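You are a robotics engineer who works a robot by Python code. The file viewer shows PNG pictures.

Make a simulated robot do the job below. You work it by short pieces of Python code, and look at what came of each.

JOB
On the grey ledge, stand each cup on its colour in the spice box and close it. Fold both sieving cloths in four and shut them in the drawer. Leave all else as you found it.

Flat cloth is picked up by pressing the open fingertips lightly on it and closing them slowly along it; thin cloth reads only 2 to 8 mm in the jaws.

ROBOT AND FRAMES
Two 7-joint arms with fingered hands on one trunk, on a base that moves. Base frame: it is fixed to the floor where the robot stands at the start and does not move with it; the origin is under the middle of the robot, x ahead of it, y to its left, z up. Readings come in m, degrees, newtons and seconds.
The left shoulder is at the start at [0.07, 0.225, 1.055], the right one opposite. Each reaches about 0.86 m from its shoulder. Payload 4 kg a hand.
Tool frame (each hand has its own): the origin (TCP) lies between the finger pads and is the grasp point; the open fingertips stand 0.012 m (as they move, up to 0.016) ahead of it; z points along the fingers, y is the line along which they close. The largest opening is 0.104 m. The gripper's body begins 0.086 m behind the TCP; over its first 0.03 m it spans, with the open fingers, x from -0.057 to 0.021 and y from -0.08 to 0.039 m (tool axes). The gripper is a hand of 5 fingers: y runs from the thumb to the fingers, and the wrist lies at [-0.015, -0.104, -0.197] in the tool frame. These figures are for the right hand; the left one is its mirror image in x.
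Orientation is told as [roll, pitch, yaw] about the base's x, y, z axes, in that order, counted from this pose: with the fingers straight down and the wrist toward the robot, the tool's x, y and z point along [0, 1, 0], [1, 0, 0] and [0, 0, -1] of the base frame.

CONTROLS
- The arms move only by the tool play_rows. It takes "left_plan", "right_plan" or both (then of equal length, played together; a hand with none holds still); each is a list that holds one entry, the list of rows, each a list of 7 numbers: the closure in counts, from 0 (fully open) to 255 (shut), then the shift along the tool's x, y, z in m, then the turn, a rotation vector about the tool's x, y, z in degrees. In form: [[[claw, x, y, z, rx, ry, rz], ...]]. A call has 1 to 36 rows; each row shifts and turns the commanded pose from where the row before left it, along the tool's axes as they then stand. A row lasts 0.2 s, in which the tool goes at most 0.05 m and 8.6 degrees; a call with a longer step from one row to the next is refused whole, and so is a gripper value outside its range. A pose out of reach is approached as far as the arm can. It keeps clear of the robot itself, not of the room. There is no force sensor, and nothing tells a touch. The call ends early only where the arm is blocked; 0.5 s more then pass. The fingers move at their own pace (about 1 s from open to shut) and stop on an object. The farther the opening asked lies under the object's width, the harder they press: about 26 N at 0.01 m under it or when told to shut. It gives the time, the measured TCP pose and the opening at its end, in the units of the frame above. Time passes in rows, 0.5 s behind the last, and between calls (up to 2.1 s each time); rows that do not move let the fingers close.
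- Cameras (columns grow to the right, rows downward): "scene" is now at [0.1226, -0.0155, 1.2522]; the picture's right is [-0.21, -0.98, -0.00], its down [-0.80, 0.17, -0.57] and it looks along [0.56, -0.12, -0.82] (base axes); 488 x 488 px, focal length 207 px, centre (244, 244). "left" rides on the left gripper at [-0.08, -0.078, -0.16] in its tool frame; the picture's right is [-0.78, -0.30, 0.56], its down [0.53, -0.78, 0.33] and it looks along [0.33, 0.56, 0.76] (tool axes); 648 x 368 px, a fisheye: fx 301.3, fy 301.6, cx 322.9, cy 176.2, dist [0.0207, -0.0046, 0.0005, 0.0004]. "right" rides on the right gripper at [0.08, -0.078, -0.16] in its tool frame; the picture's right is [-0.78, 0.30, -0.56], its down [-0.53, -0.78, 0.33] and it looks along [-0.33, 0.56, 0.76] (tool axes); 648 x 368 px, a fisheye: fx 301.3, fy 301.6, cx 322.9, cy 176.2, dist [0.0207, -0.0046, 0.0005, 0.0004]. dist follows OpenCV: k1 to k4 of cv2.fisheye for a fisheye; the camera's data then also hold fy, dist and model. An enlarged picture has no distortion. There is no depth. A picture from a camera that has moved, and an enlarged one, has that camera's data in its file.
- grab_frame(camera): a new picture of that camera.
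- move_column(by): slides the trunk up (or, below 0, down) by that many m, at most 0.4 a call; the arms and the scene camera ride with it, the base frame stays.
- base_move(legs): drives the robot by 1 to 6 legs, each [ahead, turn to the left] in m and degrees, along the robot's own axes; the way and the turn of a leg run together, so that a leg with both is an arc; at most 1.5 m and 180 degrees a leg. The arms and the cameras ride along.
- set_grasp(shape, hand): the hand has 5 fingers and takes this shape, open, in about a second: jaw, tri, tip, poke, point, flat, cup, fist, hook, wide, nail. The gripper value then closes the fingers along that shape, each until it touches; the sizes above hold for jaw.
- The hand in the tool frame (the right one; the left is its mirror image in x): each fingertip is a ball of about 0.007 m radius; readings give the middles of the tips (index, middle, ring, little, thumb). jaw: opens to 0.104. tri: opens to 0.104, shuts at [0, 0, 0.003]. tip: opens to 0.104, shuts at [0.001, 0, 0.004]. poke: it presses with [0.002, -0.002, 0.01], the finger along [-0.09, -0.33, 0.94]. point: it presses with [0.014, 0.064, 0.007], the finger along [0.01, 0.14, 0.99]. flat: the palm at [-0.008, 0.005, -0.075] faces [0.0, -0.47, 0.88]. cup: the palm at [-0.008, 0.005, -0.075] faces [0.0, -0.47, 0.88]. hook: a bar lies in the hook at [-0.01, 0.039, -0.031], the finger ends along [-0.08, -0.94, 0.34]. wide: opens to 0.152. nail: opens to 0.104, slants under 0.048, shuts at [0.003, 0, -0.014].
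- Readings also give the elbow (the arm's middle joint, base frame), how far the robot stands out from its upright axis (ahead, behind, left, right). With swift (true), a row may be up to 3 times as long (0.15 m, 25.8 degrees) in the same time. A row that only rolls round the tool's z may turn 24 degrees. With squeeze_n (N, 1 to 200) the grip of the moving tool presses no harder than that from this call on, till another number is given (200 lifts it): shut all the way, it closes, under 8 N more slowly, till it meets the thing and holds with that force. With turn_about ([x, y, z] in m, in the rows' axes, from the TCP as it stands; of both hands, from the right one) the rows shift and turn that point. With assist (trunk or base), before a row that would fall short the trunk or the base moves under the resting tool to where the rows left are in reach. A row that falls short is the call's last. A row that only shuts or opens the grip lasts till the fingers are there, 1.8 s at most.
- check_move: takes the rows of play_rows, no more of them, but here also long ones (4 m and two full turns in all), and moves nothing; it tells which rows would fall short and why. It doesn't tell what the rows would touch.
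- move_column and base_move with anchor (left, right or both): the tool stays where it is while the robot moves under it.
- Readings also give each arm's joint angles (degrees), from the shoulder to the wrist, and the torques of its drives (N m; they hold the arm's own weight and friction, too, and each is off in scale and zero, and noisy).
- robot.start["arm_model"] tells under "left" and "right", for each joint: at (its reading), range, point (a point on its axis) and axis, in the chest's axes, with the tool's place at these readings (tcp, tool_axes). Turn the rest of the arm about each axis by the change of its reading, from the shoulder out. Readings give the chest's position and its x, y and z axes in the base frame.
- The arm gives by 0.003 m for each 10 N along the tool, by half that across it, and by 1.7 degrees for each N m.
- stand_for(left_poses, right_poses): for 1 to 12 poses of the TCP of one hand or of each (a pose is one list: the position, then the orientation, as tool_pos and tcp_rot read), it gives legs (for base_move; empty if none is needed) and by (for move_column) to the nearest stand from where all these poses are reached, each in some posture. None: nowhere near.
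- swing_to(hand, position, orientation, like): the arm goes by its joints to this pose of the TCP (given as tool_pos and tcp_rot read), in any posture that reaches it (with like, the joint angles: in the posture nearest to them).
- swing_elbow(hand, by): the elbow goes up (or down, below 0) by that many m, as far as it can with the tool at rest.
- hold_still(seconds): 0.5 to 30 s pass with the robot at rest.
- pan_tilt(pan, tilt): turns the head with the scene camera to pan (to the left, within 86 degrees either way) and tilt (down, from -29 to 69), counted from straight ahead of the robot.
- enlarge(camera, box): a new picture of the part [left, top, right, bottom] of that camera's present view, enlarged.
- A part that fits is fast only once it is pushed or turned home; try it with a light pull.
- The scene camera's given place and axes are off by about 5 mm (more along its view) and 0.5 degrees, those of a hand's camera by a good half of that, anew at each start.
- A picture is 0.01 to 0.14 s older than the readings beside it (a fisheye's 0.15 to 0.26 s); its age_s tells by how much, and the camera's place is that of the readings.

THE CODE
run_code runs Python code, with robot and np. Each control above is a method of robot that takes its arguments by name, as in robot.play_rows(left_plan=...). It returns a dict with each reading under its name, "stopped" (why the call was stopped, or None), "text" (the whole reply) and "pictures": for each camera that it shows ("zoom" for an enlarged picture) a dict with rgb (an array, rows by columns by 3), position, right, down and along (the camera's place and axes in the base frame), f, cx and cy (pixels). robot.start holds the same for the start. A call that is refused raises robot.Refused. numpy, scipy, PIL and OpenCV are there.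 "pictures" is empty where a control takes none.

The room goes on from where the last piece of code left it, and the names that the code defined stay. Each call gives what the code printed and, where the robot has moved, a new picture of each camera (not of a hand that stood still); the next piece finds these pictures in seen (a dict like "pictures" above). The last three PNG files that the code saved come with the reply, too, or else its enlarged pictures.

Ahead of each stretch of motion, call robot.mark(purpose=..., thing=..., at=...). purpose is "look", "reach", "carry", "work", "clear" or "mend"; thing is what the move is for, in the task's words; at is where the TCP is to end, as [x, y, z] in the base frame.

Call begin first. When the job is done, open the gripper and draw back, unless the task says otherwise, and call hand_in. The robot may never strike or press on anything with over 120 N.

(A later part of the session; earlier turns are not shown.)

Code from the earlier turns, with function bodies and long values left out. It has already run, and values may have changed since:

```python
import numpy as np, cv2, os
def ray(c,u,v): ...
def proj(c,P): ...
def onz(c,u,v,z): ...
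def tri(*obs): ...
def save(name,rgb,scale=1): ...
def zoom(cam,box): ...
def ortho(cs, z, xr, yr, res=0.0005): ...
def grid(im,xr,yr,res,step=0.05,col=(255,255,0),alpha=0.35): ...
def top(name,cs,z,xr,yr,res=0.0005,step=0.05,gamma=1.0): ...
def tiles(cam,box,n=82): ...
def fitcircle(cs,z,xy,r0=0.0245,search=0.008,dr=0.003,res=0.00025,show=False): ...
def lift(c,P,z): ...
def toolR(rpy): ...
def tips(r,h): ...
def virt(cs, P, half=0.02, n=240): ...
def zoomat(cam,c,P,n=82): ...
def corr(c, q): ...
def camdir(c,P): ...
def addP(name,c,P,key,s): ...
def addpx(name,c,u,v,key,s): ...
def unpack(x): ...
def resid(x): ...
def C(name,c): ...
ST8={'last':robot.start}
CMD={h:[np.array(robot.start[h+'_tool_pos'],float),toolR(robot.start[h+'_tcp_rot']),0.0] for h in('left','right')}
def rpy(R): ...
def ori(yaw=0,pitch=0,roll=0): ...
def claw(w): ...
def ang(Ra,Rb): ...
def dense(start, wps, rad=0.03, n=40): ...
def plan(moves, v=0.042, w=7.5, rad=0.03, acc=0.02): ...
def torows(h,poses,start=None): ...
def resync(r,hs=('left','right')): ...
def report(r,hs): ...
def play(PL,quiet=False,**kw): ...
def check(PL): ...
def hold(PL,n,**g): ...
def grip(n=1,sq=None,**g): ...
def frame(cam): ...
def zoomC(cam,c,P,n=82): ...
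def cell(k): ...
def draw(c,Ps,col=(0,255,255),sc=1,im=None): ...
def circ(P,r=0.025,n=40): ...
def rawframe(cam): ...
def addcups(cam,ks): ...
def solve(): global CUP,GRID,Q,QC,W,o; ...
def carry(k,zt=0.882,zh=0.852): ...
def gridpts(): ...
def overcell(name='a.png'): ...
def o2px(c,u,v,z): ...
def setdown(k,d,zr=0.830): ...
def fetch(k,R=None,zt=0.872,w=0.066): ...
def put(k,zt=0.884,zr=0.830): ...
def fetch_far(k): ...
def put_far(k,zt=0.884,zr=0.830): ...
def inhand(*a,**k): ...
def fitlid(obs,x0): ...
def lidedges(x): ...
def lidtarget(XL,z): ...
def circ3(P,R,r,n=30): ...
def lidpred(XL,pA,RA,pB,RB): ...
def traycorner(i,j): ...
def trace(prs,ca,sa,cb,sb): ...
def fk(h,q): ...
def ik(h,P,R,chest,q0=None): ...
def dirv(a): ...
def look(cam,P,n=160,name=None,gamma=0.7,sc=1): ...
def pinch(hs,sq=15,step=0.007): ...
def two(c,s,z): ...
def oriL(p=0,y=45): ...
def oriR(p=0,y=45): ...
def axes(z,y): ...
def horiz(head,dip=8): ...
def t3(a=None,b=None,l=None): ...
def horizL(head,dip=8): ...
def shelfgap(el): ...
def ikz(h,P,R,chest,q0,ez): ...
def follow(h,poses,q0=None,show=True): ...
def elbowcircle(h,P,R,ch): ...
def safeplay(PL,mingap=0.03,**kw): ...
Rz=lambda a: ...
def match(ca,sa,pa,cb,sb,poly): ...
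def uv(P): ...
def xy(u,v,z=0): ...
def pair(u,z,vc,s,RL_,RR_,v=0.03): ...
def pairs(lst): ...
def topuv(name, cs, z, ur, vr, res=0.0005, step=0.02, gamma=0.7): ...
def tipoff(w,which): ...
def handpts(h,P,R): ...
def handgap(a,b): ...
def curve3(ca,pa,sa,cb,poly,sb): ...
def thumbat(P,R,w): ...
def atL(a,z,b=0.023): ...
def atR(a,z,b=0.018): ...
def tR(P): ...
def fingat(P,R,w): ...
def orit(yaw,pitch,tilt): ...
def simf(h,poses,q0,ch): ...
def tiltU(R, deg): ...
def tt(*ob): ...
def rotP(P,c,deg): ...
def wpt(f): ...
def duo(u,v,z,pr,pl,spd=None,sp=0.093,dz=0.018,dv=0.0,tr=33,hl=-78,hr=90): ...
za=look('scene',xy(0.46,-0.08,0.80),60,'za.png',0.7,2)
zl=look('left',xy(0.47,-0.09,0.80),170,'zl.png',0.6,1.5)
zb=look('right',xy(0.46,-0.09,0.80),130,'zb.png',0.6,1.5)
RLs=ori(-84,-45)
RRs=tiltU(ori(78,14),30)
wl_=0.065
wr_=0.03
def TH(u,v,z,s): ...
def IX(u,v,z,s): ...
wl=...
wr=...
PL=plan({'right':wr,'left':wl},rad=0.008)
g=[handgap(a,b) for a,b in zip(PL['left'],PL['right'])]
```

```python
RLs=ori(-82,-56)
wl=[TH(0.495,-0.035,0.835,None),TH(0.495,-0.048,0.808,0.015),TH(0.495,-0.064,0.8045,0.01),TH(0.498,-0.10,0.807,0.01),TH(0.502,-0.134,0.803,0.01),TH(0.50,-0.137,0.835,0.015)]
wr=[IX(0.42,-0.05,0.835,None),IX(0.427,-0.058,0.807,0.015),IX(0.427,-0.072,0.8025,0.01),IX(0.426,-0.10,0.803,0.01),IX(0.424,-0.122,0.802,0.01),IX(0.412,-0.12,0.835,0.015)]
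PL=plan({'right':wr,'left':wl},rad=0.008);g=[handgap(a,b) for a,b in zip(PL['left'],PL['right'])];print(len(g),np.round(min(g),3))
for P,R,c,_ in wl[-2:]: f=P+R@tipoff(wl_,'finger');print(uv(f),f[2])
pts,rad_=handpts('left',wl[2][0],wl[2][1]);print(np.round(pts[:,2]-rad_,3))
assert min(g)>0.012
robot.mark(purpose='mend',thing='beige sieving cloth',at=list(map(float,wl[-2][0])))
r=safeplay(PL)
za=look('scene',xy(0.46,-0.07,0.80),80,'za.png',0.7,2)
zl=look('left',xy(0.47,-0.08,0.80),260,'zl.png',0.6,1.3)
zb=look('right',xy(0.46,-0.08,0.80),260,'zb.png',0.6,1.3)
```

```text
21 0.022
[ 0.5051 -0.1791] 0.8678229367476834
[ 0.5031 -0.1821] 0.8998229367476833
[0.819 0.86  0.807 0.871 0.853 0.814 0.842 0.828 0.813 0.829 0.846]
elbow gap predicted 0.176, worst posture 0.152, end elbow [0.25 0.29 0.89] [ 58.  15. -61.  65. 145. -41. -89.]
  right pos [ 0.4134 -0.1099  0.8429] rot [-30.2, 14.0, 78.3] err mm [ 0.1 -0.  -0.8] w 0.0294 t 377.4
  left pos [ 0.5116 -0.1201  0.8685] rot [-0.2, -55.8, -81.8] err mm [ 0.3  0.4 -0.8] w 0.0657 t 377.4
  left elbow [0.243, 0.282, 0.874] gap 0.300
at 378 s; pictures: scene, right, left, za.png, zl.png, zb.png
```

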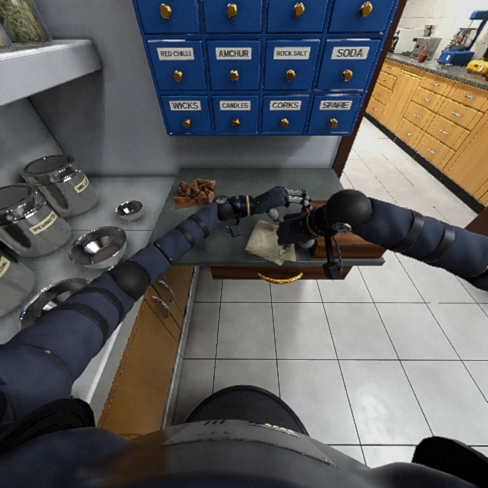

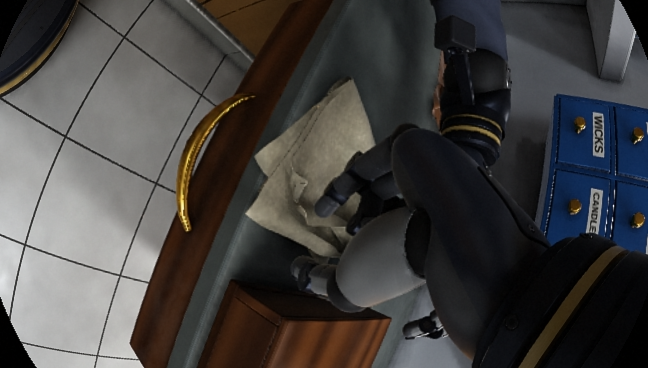

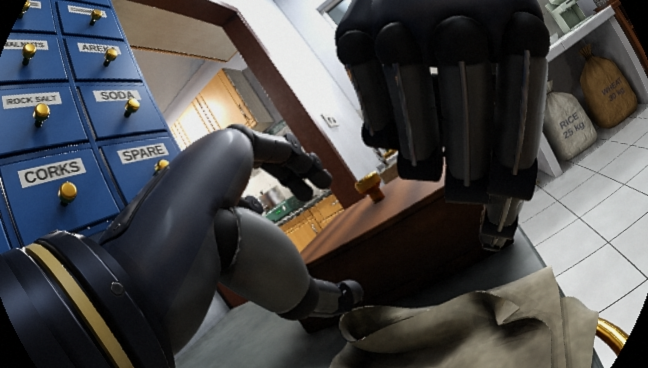

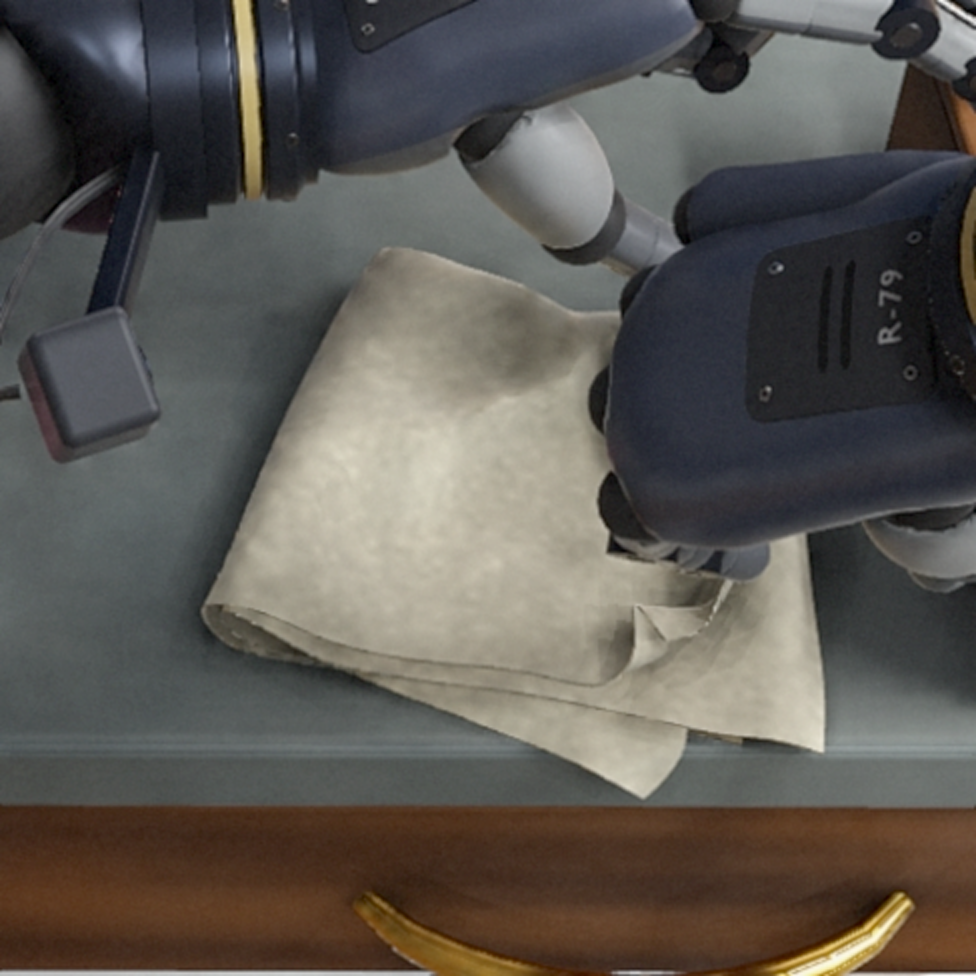

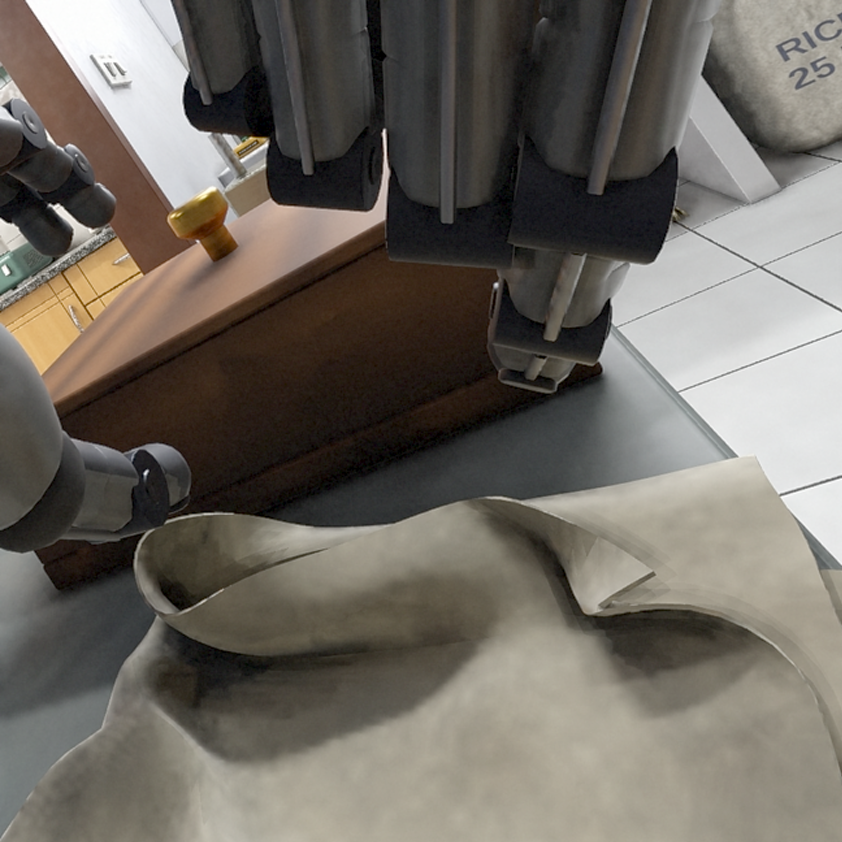

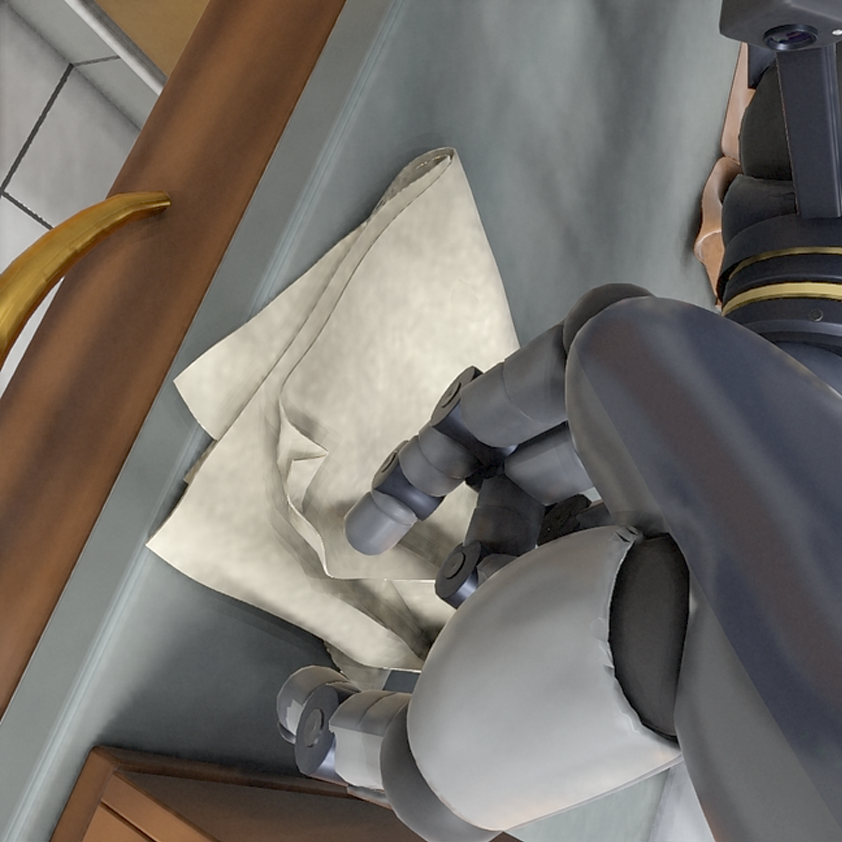

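```python
Pk=xy(0.425,-0.105,0.797)
za=look('scene',Pk,45,'za.png',0.7,2)
zl=look('left',Pk,110,'zl.png',0.6,1.5)
zb=look('right',Pk,130,'zb.png',0.6,1.5)
```

```text
at 378 s; pictures: za.png, zl.png, zb.png
```

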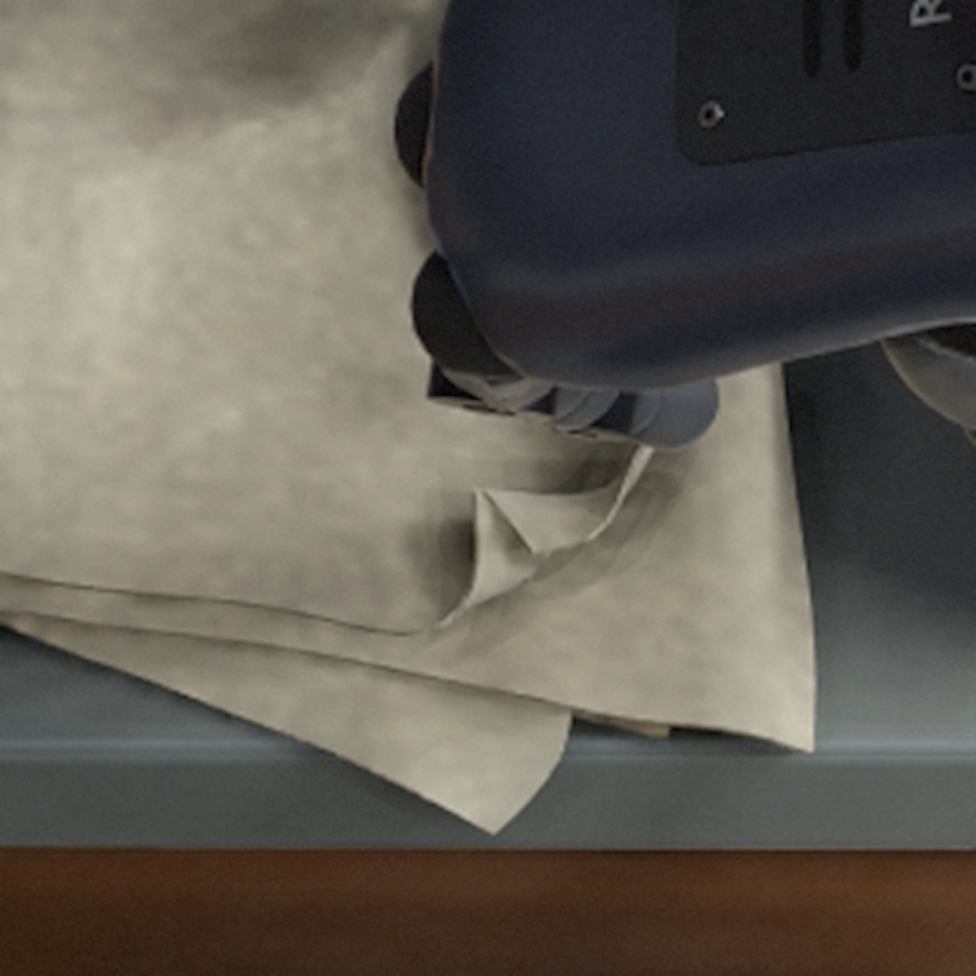

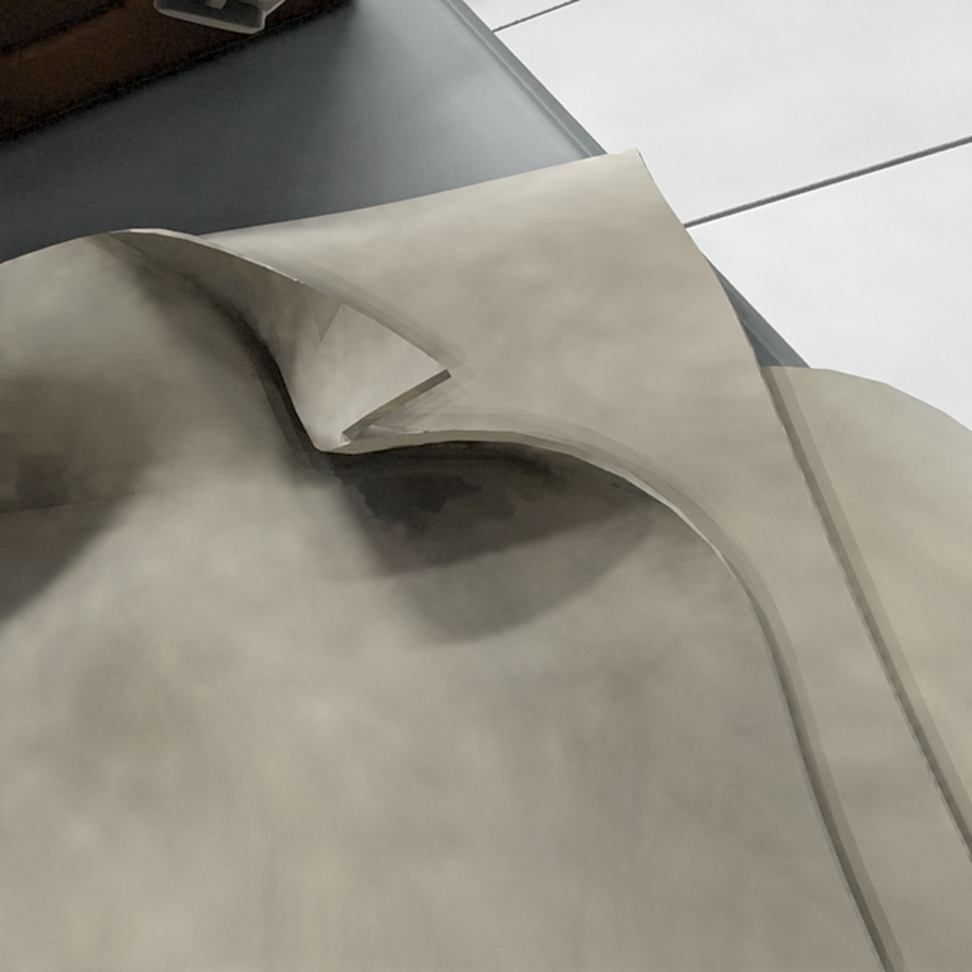

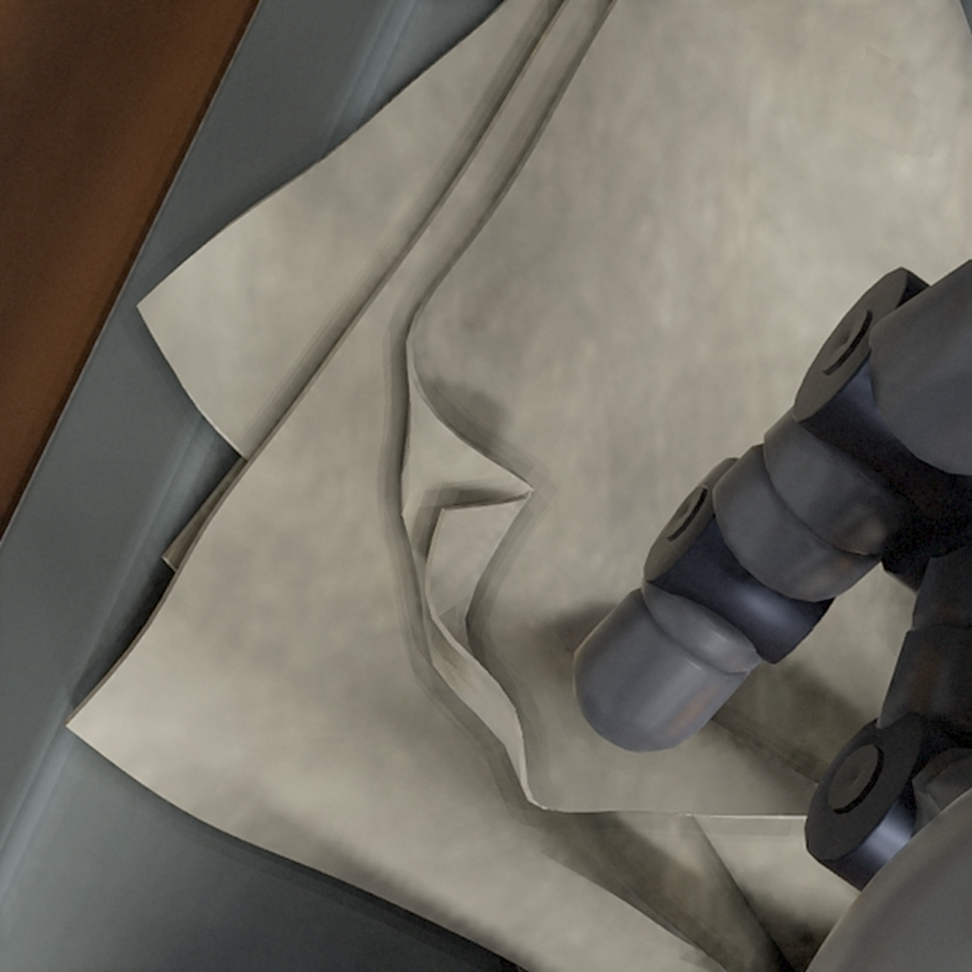

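```python
c1=tt((za,(668,736),2),(zb,(163,558),1.5));c2=tt((za,(493,834),2),(zb,(137,305),1.5));c3=tt((za,(813,750),2),(zb,(66,723),1.5),(zl,(637,150),1.5))
c4=tt((za,(536,556),2),(zb,(440,510),1.5),(zl,(450,373),1.5));k1=tt((za,(476,488),2),(zb,(532,490),1.5),(zl,(330,452),1.5))
cs_=[c1,c2,c3,c4];print(np.round([[np.linalg.norm(a-b) for b in cs_] for a in cs_],3))
```

```text
[ 0.3928 -0.1257] 0.7877 [0.0003, 0.0003]
[ 0.3844 -0.1029] 0.7772 [0.0002, 0.0002]
[ 0.3908 -0.1442] 0.7864 [0.0013, 0.0003, 0.0015]
[ 0.4155 -0.1086] 0.7975 [0.001, 0.0005, 0.0012]
[ 0.4262 -0.1015] 0.7992 [0.0009, 0.0004, 0.0009]
[[0.    0.027 0.019 0.03 ]
 [0.027 0.    0.043 0.038]
 [0.019 0.043 0.    0.045]
 [0.03  0.038 0.045 0.   ]]
at 378 s; pictures: none, as the robot has not moved
```

```python
r=ST8['last'];ch=np.array(r['chest position'])
RLp=ori(-30,-8);RRp=ori(62,-42)
wl=[(xy(0.52,-0.03,0.895),ori(-70,-45),claw(0.04),None),(xy(0.58,0.15,0.895),ori(-45,-25),claw(0.015),None),(xy(0.635,0.245,0.86),RLp,claw(0.006),None)]
wr=[(xy(0.425,-0.12,0.875),tiltU(ori(74,0),20),claw(0.06),0.015),(xy(0.50,-0.05,0.875),ori(66,-30),claw(0.045),None),(xy(0.61,0.045,0.845),RRp,claw(0.036),None)]
PL=plan({'right':wr,'left':wl},rad=0.03);g=[handgap(a,b) for a,b in zip(PL['left'],PL['right'])];print(len(g),np.round(min(g),3))
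for h in ('left','right'):
    o=simf(h,PL[h],r[h+'_joint angles'],ch);print(h,r[h+'_joint angles'],np.round(o[-1][0]),np.round(o[-1][1],2),np.round([q[5] for q,e in o]),np.round([q[4] for q,e in o]))
    if h=='left': print(min(shelfgap(e) for q,e in o))
    else: print(np.round([e for q,e in o][::3],2))
q,el=simf('right',[(xy(0.66,0.125,0.803),RRp,0)],o[-1][0],ch)[0];print(np.round(q),np.round(el,2))
print(robot.check_move(**{h+'_plan':[torows(h,P)] for h,P in PL.items()})['text'][:200])
```

```text
19 0.039
left [54.6, 12.8, -53.5, 64.8, 135.0, -43.7, -84.0] [ 87.  47. -88.  66.  99. -46. -15.] [0.21 0.45 1.04] [-42. -40. -39. -37. -36. -35. -34. -33. -33. -31. -29. -28. -29. -31. -34. -37. -41. -44. -46.] [134. 134. 133. 132. 131. 130. 130. 129. 128. 126. 123. 118. 113. 108. 104. 102. 100.  99.  99.]
0.05676032250182311
right [73.7, 43.4, -73.3, 120.0, 59.6, -73.1, -16.3] [ 58.  10. -50.  59. 101. -34. -57.] [ 0.26 -0.27  0.89] [-73. -72. -71. -70. -69. -68. -67. -66. -65. -63. -58. -53. -48. -45. -41. -38. -36. -34. -34.] [ 61.  62.  64.  65.  66.  67.  68.  69.  70.  72.  76.  80.  84.  89.  92.  93.  95. 100. 101.]
[[ 0.21 -0.44  0.99]
 [ 0.21 -0.44  0.99]
 [ 0.21 -0.44  0.99]
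 [ 0.21 -0.44  0.98]
 [ 0.22 -0.42  0.94]
 [ 0.24 -0.35  0.9 ]
 [ 0.26 -0.27  0.89]]
[ 72. -16. -57.   7. 140. -37. -98.] [ 0.27 -0.12  0.96]
every row is in reach
left fingertips at the last pose, as now bent (base frame): [[0.646, 0.262, 0.861], [0.655, 0.277, 0.861], [0.616, 0.319, 0.913], [0.62, 0.329, 0.92], [0.582, 0.31, 0.851]]
right
at 378 s; pictures: scene
```

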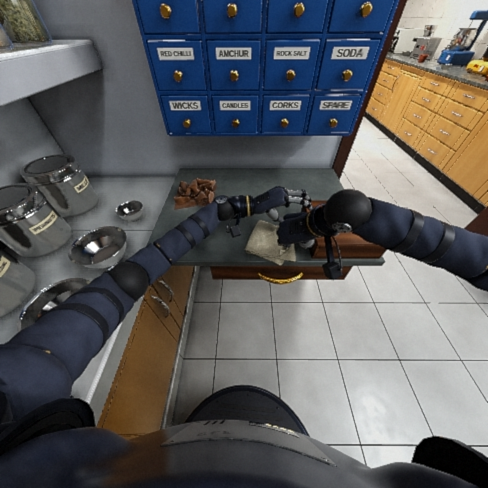

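```python
sh=np.array([-0.08,0,0])
wl=[(xy(0.51,-0.03,0.895),ori(-70,-45),claw(0.04),None),(xy(0.58,0.15,0.895)+sh*0.7,ori(-45,-28),claw(0.015),None),(xy(0.635,0.245,0.86)+sh,ori(-25,-14),claw(0.006),None)]
wr=[(xy(0.42,-0.118,0.875),tiltU(ori(74,0),20),claw(0.06),0.015),(xy(0.46,-0.05,0.885),ori(66,-28),claw(0.08),None),(xy(0.61,0.045,0.86)+sh,RRp,0,None)]
PL=plan({'right':wr,'left':wl},rad=0.03);g=[handgap(a,b) for a,b in zip(PL['left'],PL['right'])];print(len(g),np.round(min(g),3))
assert min(g)>0.015
robot.mark(purpose='reach',thing='brown sieving cloth',at=list(map(float,xy(0.66,0.125,0.803))))
r=safeplay(PL)
r=robot.set_grasp(shape='tri',hand='right');ST8['last']=r;CMD['right'][2]=0
print(r['left_elbow'],r['right_elbow'],r['left_joint angles'],r['right_joint angles'])
z0=look('scene',xy(0.46,-0.07,0.80),80,'z0.png',0.7,2)
zr0=frame('right');save('r.png',255*(zr0['rgb']/255.)**0.7,1.5)
zl0=frame('left');save('l.png',255*(zl0['rgb']/255.)**0.7,1.5)
```

```text
18 0.038
elbow gap predicted 0.054, worst posture 0.038, end elbow [0.13 0.51 1.03] [ 80.  64. -81.  96.  77. -40.  10.]
  right pos [0.525  0.0884 0.8594] rot [-0.4, -41.7, 62.6] err mm [-0.2 -0.1 -0.6] w 0.097 t 381.7
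  left pos [0.5355 0.2907 0.8583] rot [-0.1, -13.9, -25.1] err mm [-0.4  0.9 -1.7] w 0.0086 t 381.7
  left elbow [0.133, 0.513, 1.046] gap 0.034
[0.133, 0.513, 1.046] [0.234, -0.329, 0.882] [87.7, 64.0, -91.8, 95.6, 79.9, -35.8, 11.2] [55.2, 21.2, -57.9, 85.0, 82.0, -26.3, -26.8]
at 384 s; pictures: scene, right, left, z0.png, r.png, l.png
```

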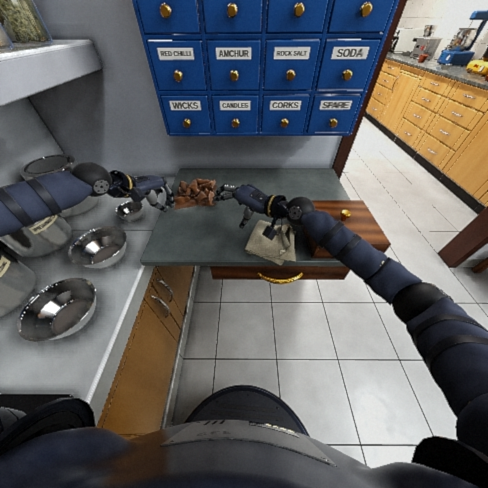

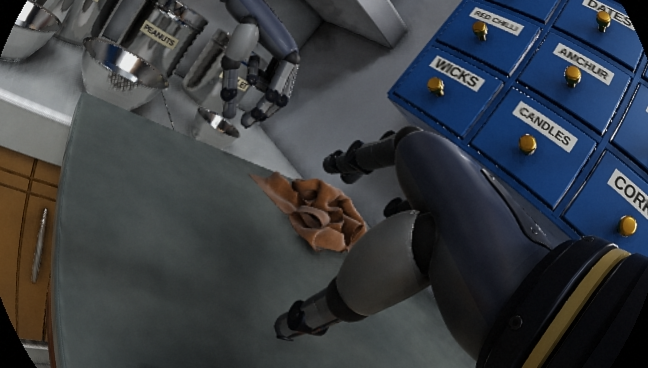

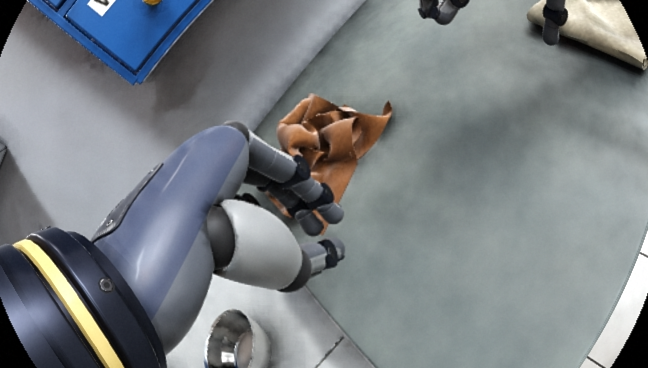

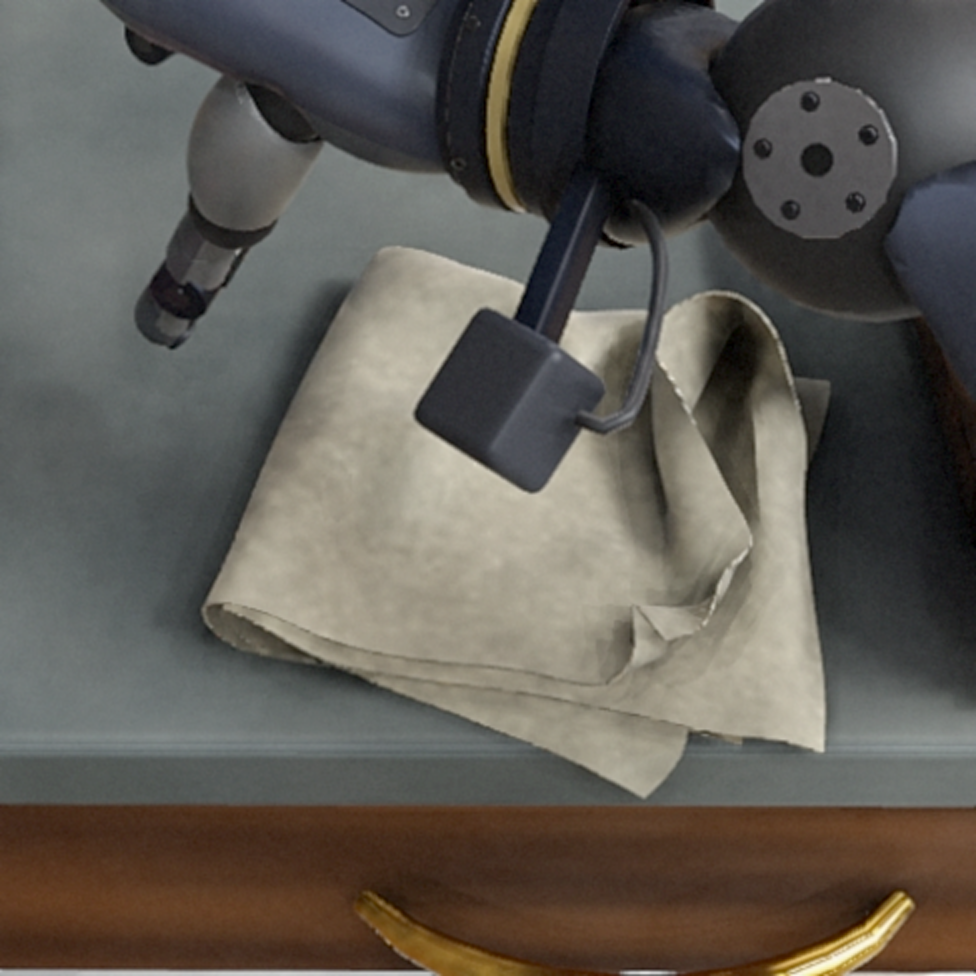

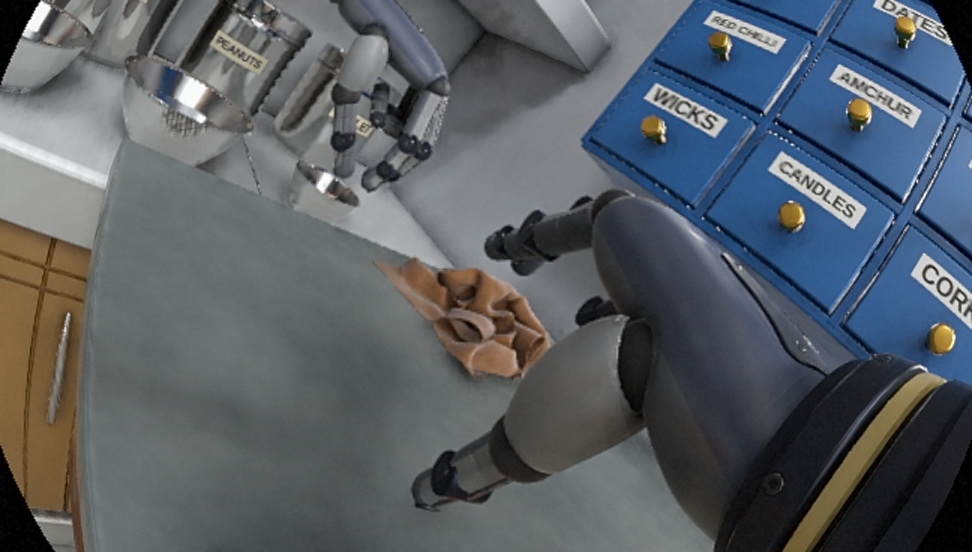

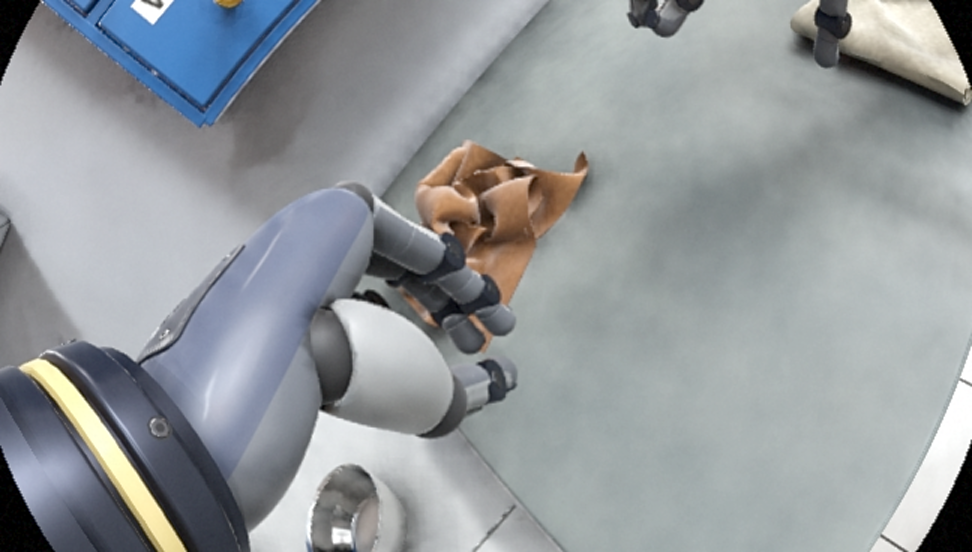

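```python
Pc=np.array([0.64,0.17,0.797])
za=look('scene',Pc,36,'za.png',0.6,2)
zl=look('left',Pc,70,'zl.png',0.6,1.5)
zb=look('right',Pc,80,'zb.png',0.6,1.5)
```

```text
at 388 s; pictures: za.png, zl.png, zb.png
```

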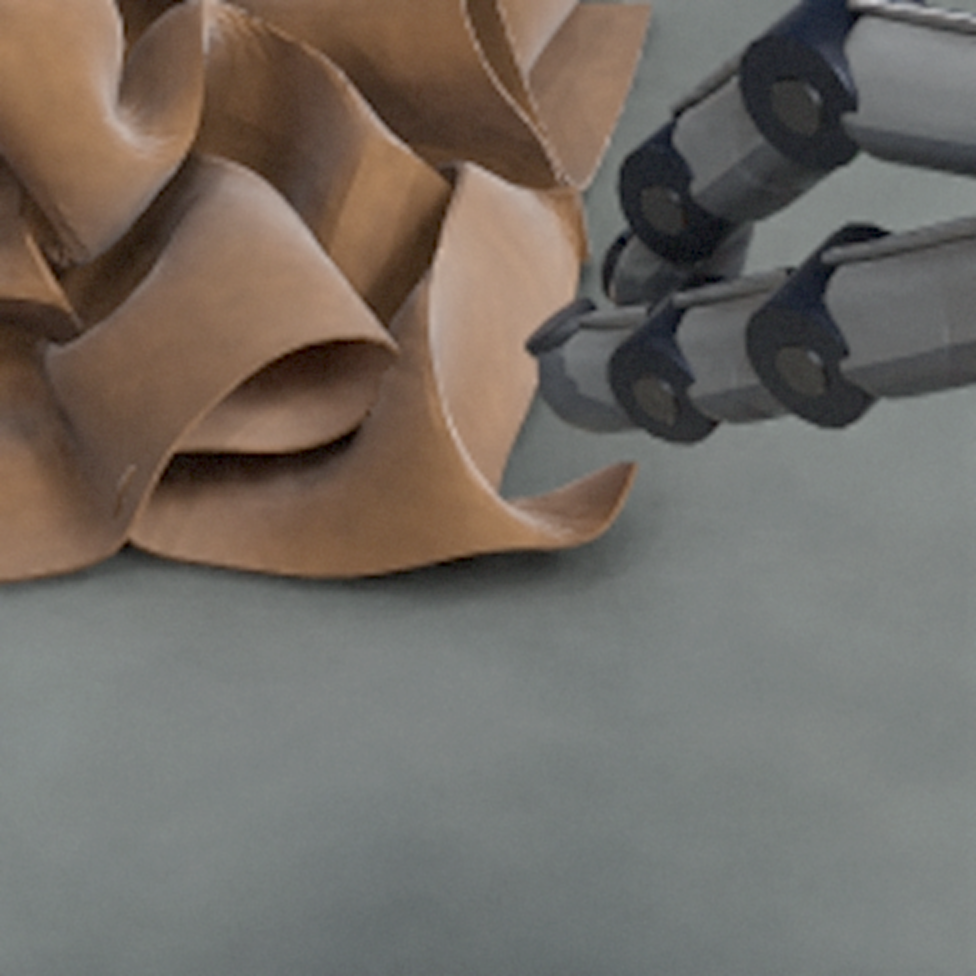

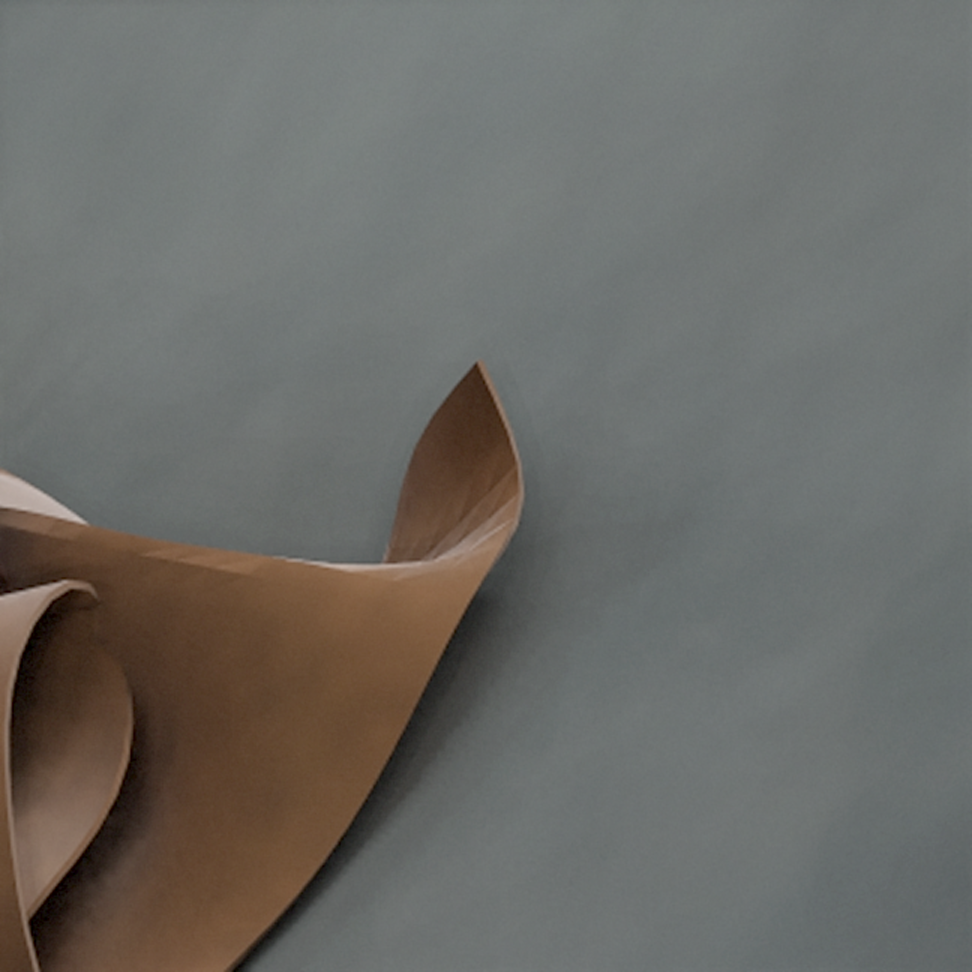

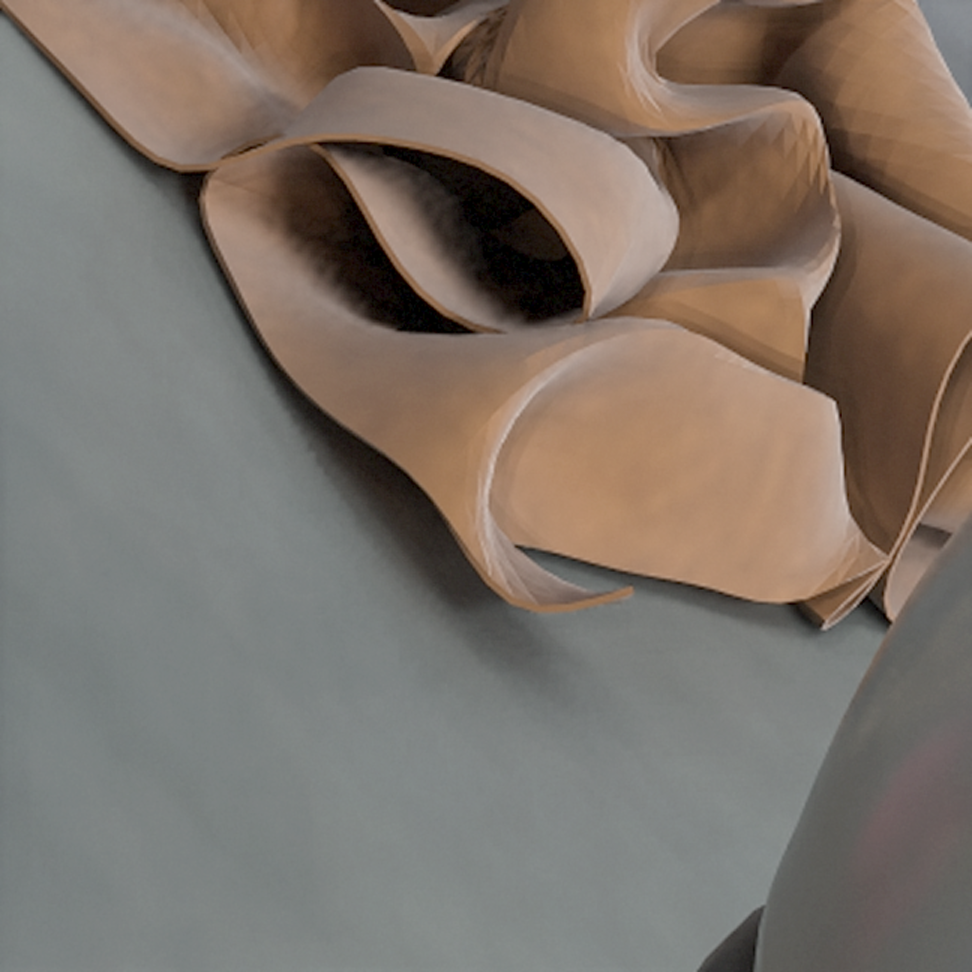

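```python
T=tt((za,(635,462),2),(zl,(479,362),1.5),(zb,(633,590),1.5))
print('near hem');h=curve3(zl,[(505,415),(522,490),(500,555),(450,635),(400,740),(340,840)],1.5,zb,[(633,592),(590,604),(545,612),(510,600),(480,570),(445,520),(410,475),(350,432),(300,390),(260,335),(225,270),(203,215)],1.5)
print('other hem');h=curve3(za,[(600,472),(560,488),(520,498),(500,497),(510,455),(530,405)],2,zb,[(633,590),(595,592),(560,580),(530,560),(515,546),(560,552),(620,570),(700,590),(770,602)],1.5)
print('other hem L');h=curve3(zl,[(440,410),(412,460),(397,510),(385,560)],1.5,za,[(635,462),(600,472),(560,488),(520,498),(500,497)],2)
```

```text
[0.6535 0.1086] 0.8015 [0.0005, 0.0011, 0.0006]
near hem
(505, 415) [0.6506 0.111 ] 0.7967 0.0
(522, 490) [0.6458 0.1163] 0.7942 0.0
(500, 555) [0.6406 0.1239] 0.7963 0.0
(450, 635) [0.6413 0.1314] 0.7948 0.0
(400, 740) [0.6414 0.1406] 0.7921 0.0
(340, 840) [0.6411 0.1504] 0.791 0.0
other hem
(600, 472) [0.6587 0.1142] 0.7965 0.0
(560, 488) [0.6595 0.1202] 0.7932 0.0
(520, 498) [0.6609 0.1259] 0.7908 0.0004
(500, 497) [0.6659 0.1294] 0.7879 0.001
(510, 455) [0.679  0.1303] 0.7843 0.0
(530, 405) [0.6895 0.1286] 0.7852 0.0
other hem L
(440, 410) [0.655  0.1133] 0.7992 0.0
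(412, 460) [0.6586 0.1164] 0.7954 0.0
(397, 510) [0.6576 0.1208] 0.7942 0.0
(385, 560) [0.656  0.1253] 0.7936 0.0003
at 388 s; pictures: none, as the robot has not moved
```

```python
r=robot.swing_elbow(hand='left',by=-0.13);ST8['last']=r;print(r['stopped'],r['left_elbow'],r['left_joint angles'])
r=robot.base_move(legs=[[0.08,0]]);ST8['last']=r;print(r['stopped'],r['robot x, y, heading'],r['chest position'],r['left_tool_pos'],r['right_tool_pos'],r['right_elbow'])
resync(r);ch=np.array(r['chest position'])
Pc=np.array([0.64,0.23,0.79])
za=look('scene',Pc,80,'za.png',0.6,2)
zl=look('left',Pc,240,'zl.png',0.6,1.5)
zb=look('right',Pc,150,'zb.png',0.6,1.5)
```

```text
None [0.137, 0.478, 0.92] [46.8, 52.0, -32.6, 95.5, 64.8, -60.2, 0.9]
None [-0.0205, -0.0035, 0.2] [-0.0208, 0.0, 1.0524] [0.6149, 0.2906, 0.8604] [0.6036, 0.0891, 0.8614] [0.315, -0.329, 0.882]
at 396 s; pictures: scene, right, left, za.png, zl.png, zb.png
```

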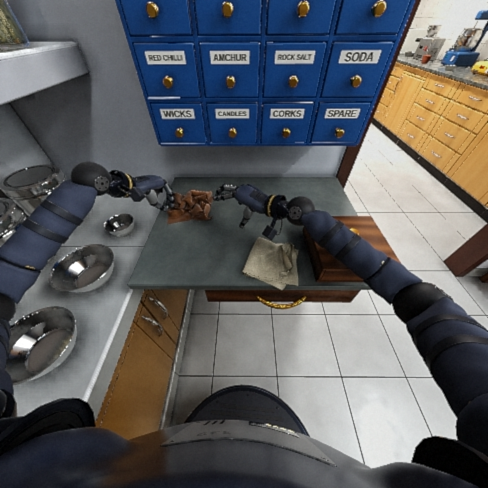

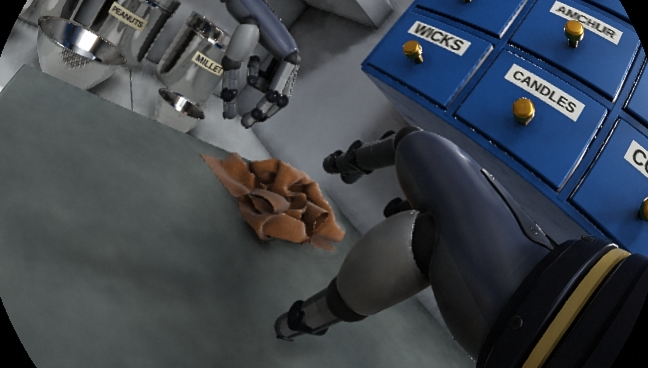

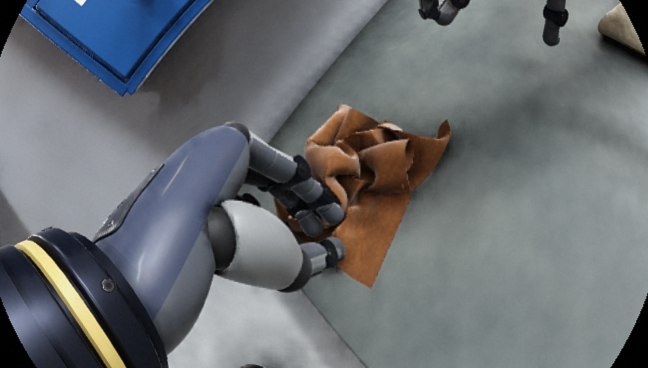

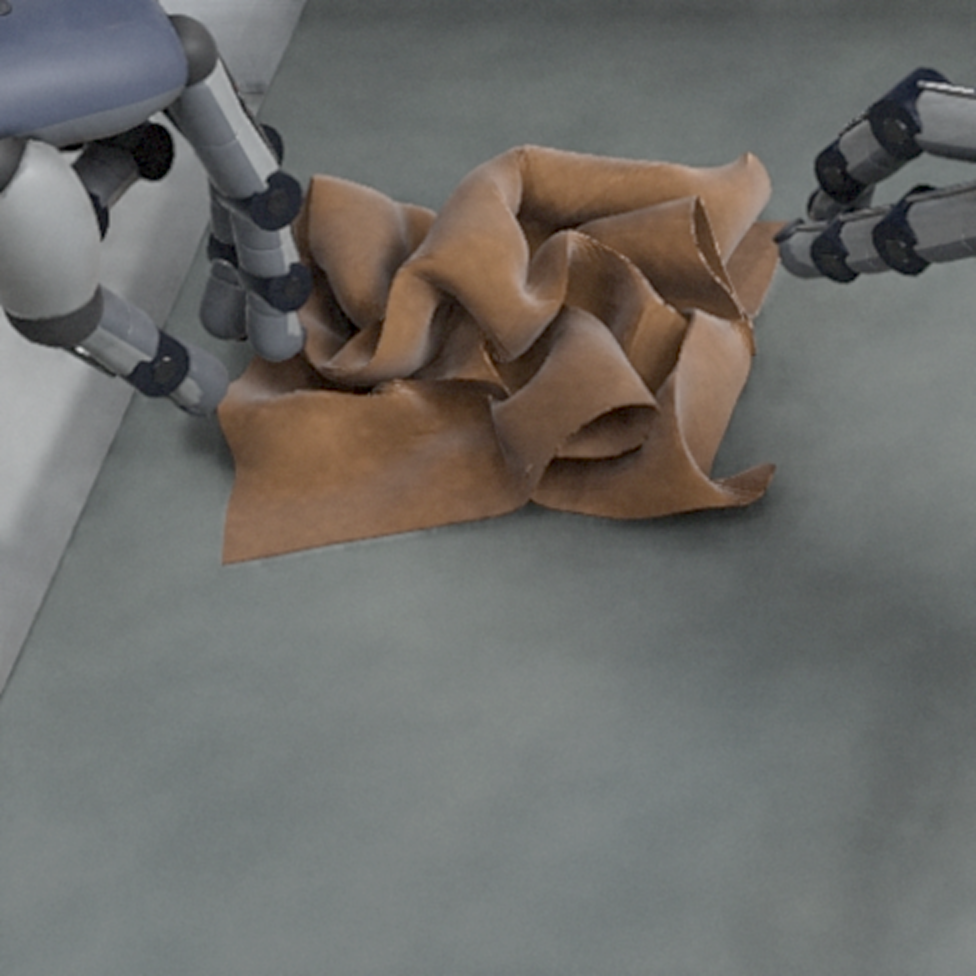

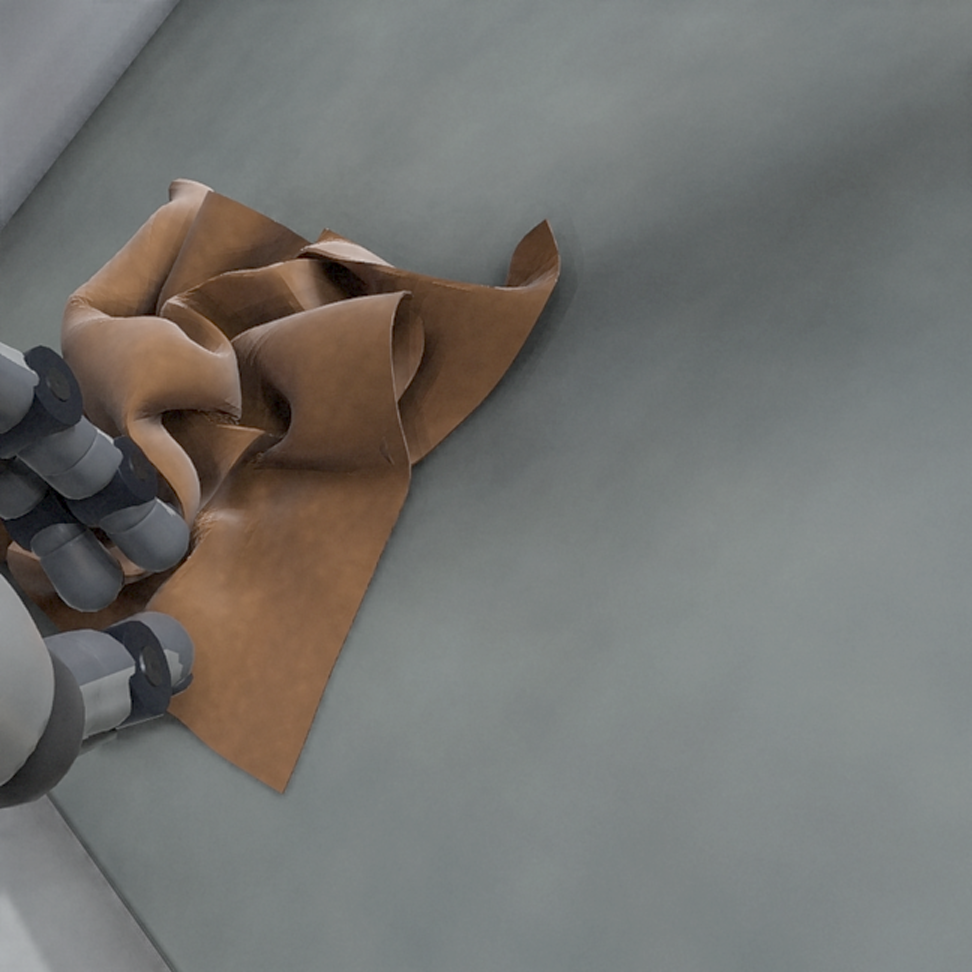

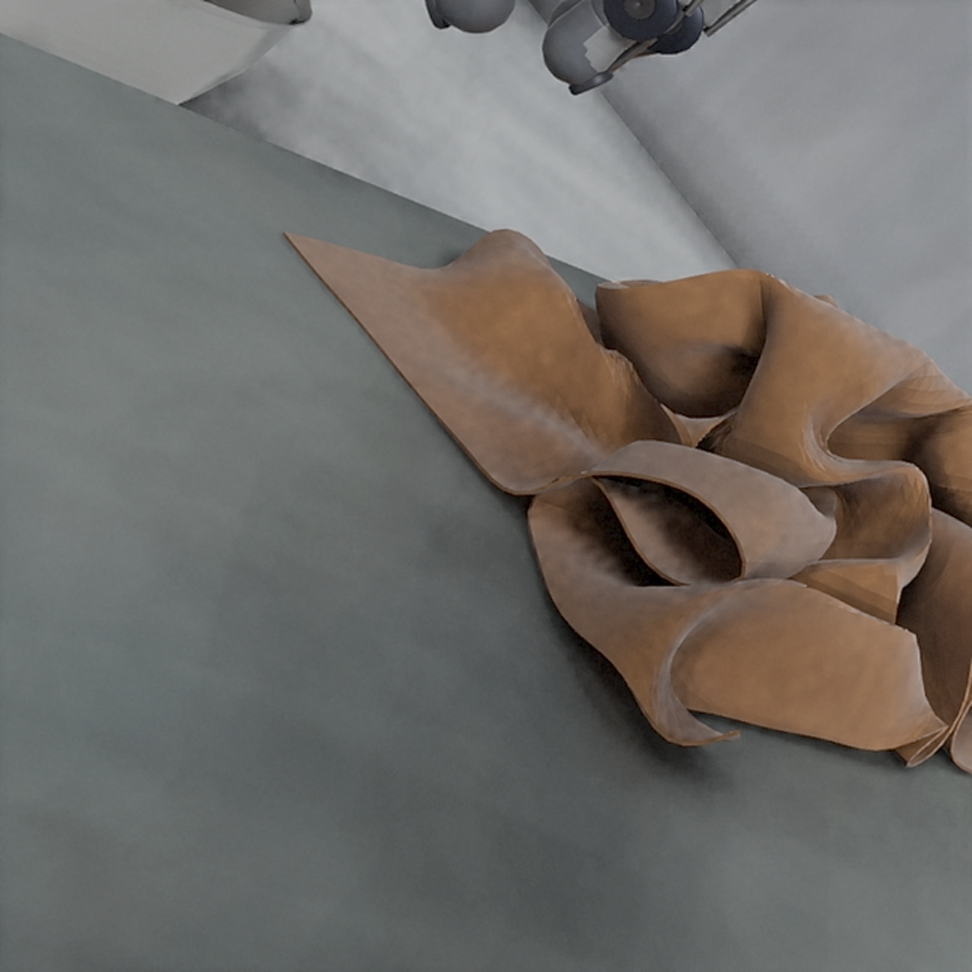

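```python
T=tt((za,(775,464),2),(zl,(546,219),1.5),(zb,(739,734),1.5))
NL=tt((za,(222,565),2),(zl,(284,794),1.5),(zb,(284,233),1.5))
Wv=tt((za,(218,408),2),(zb,(500,229),1.5))
Wf=tt((za,(235,472),2),(zb,(432,268),1.5))
M=tt((za,(530,500),2),(zl,(411,465),1.5),(zb,(530,496),1.5))
for p in [(0,698),(150,360),(305,0)]: print('ledge left edge',np.round(uv(onz(za,p[0]/2,p[1]/2,0.7855)),4))
```

```text
[0.6544 0.1087] 0.8011 [0.0004, 0.0011, 0.0007]
[0.6282 0.2624] 0.7861 [0.0004, 0.0009, 0.0009]
[0.6767 0.2712] 0.8022 [0.0002, 0.0002]
[0.665  0.2669] 0.7888 [0.0003, 0.0003]
[0.6509 0.1794] 0.7908 [0.0005, 0.0011, 0.0011]
ledge left edge [0.5762 0.3079]
ledge left edge [0.7203 0.308 ]
ledge left edge [0.9278 0.3099]
at 396 s; pictures: none, as the robot has not moved
```

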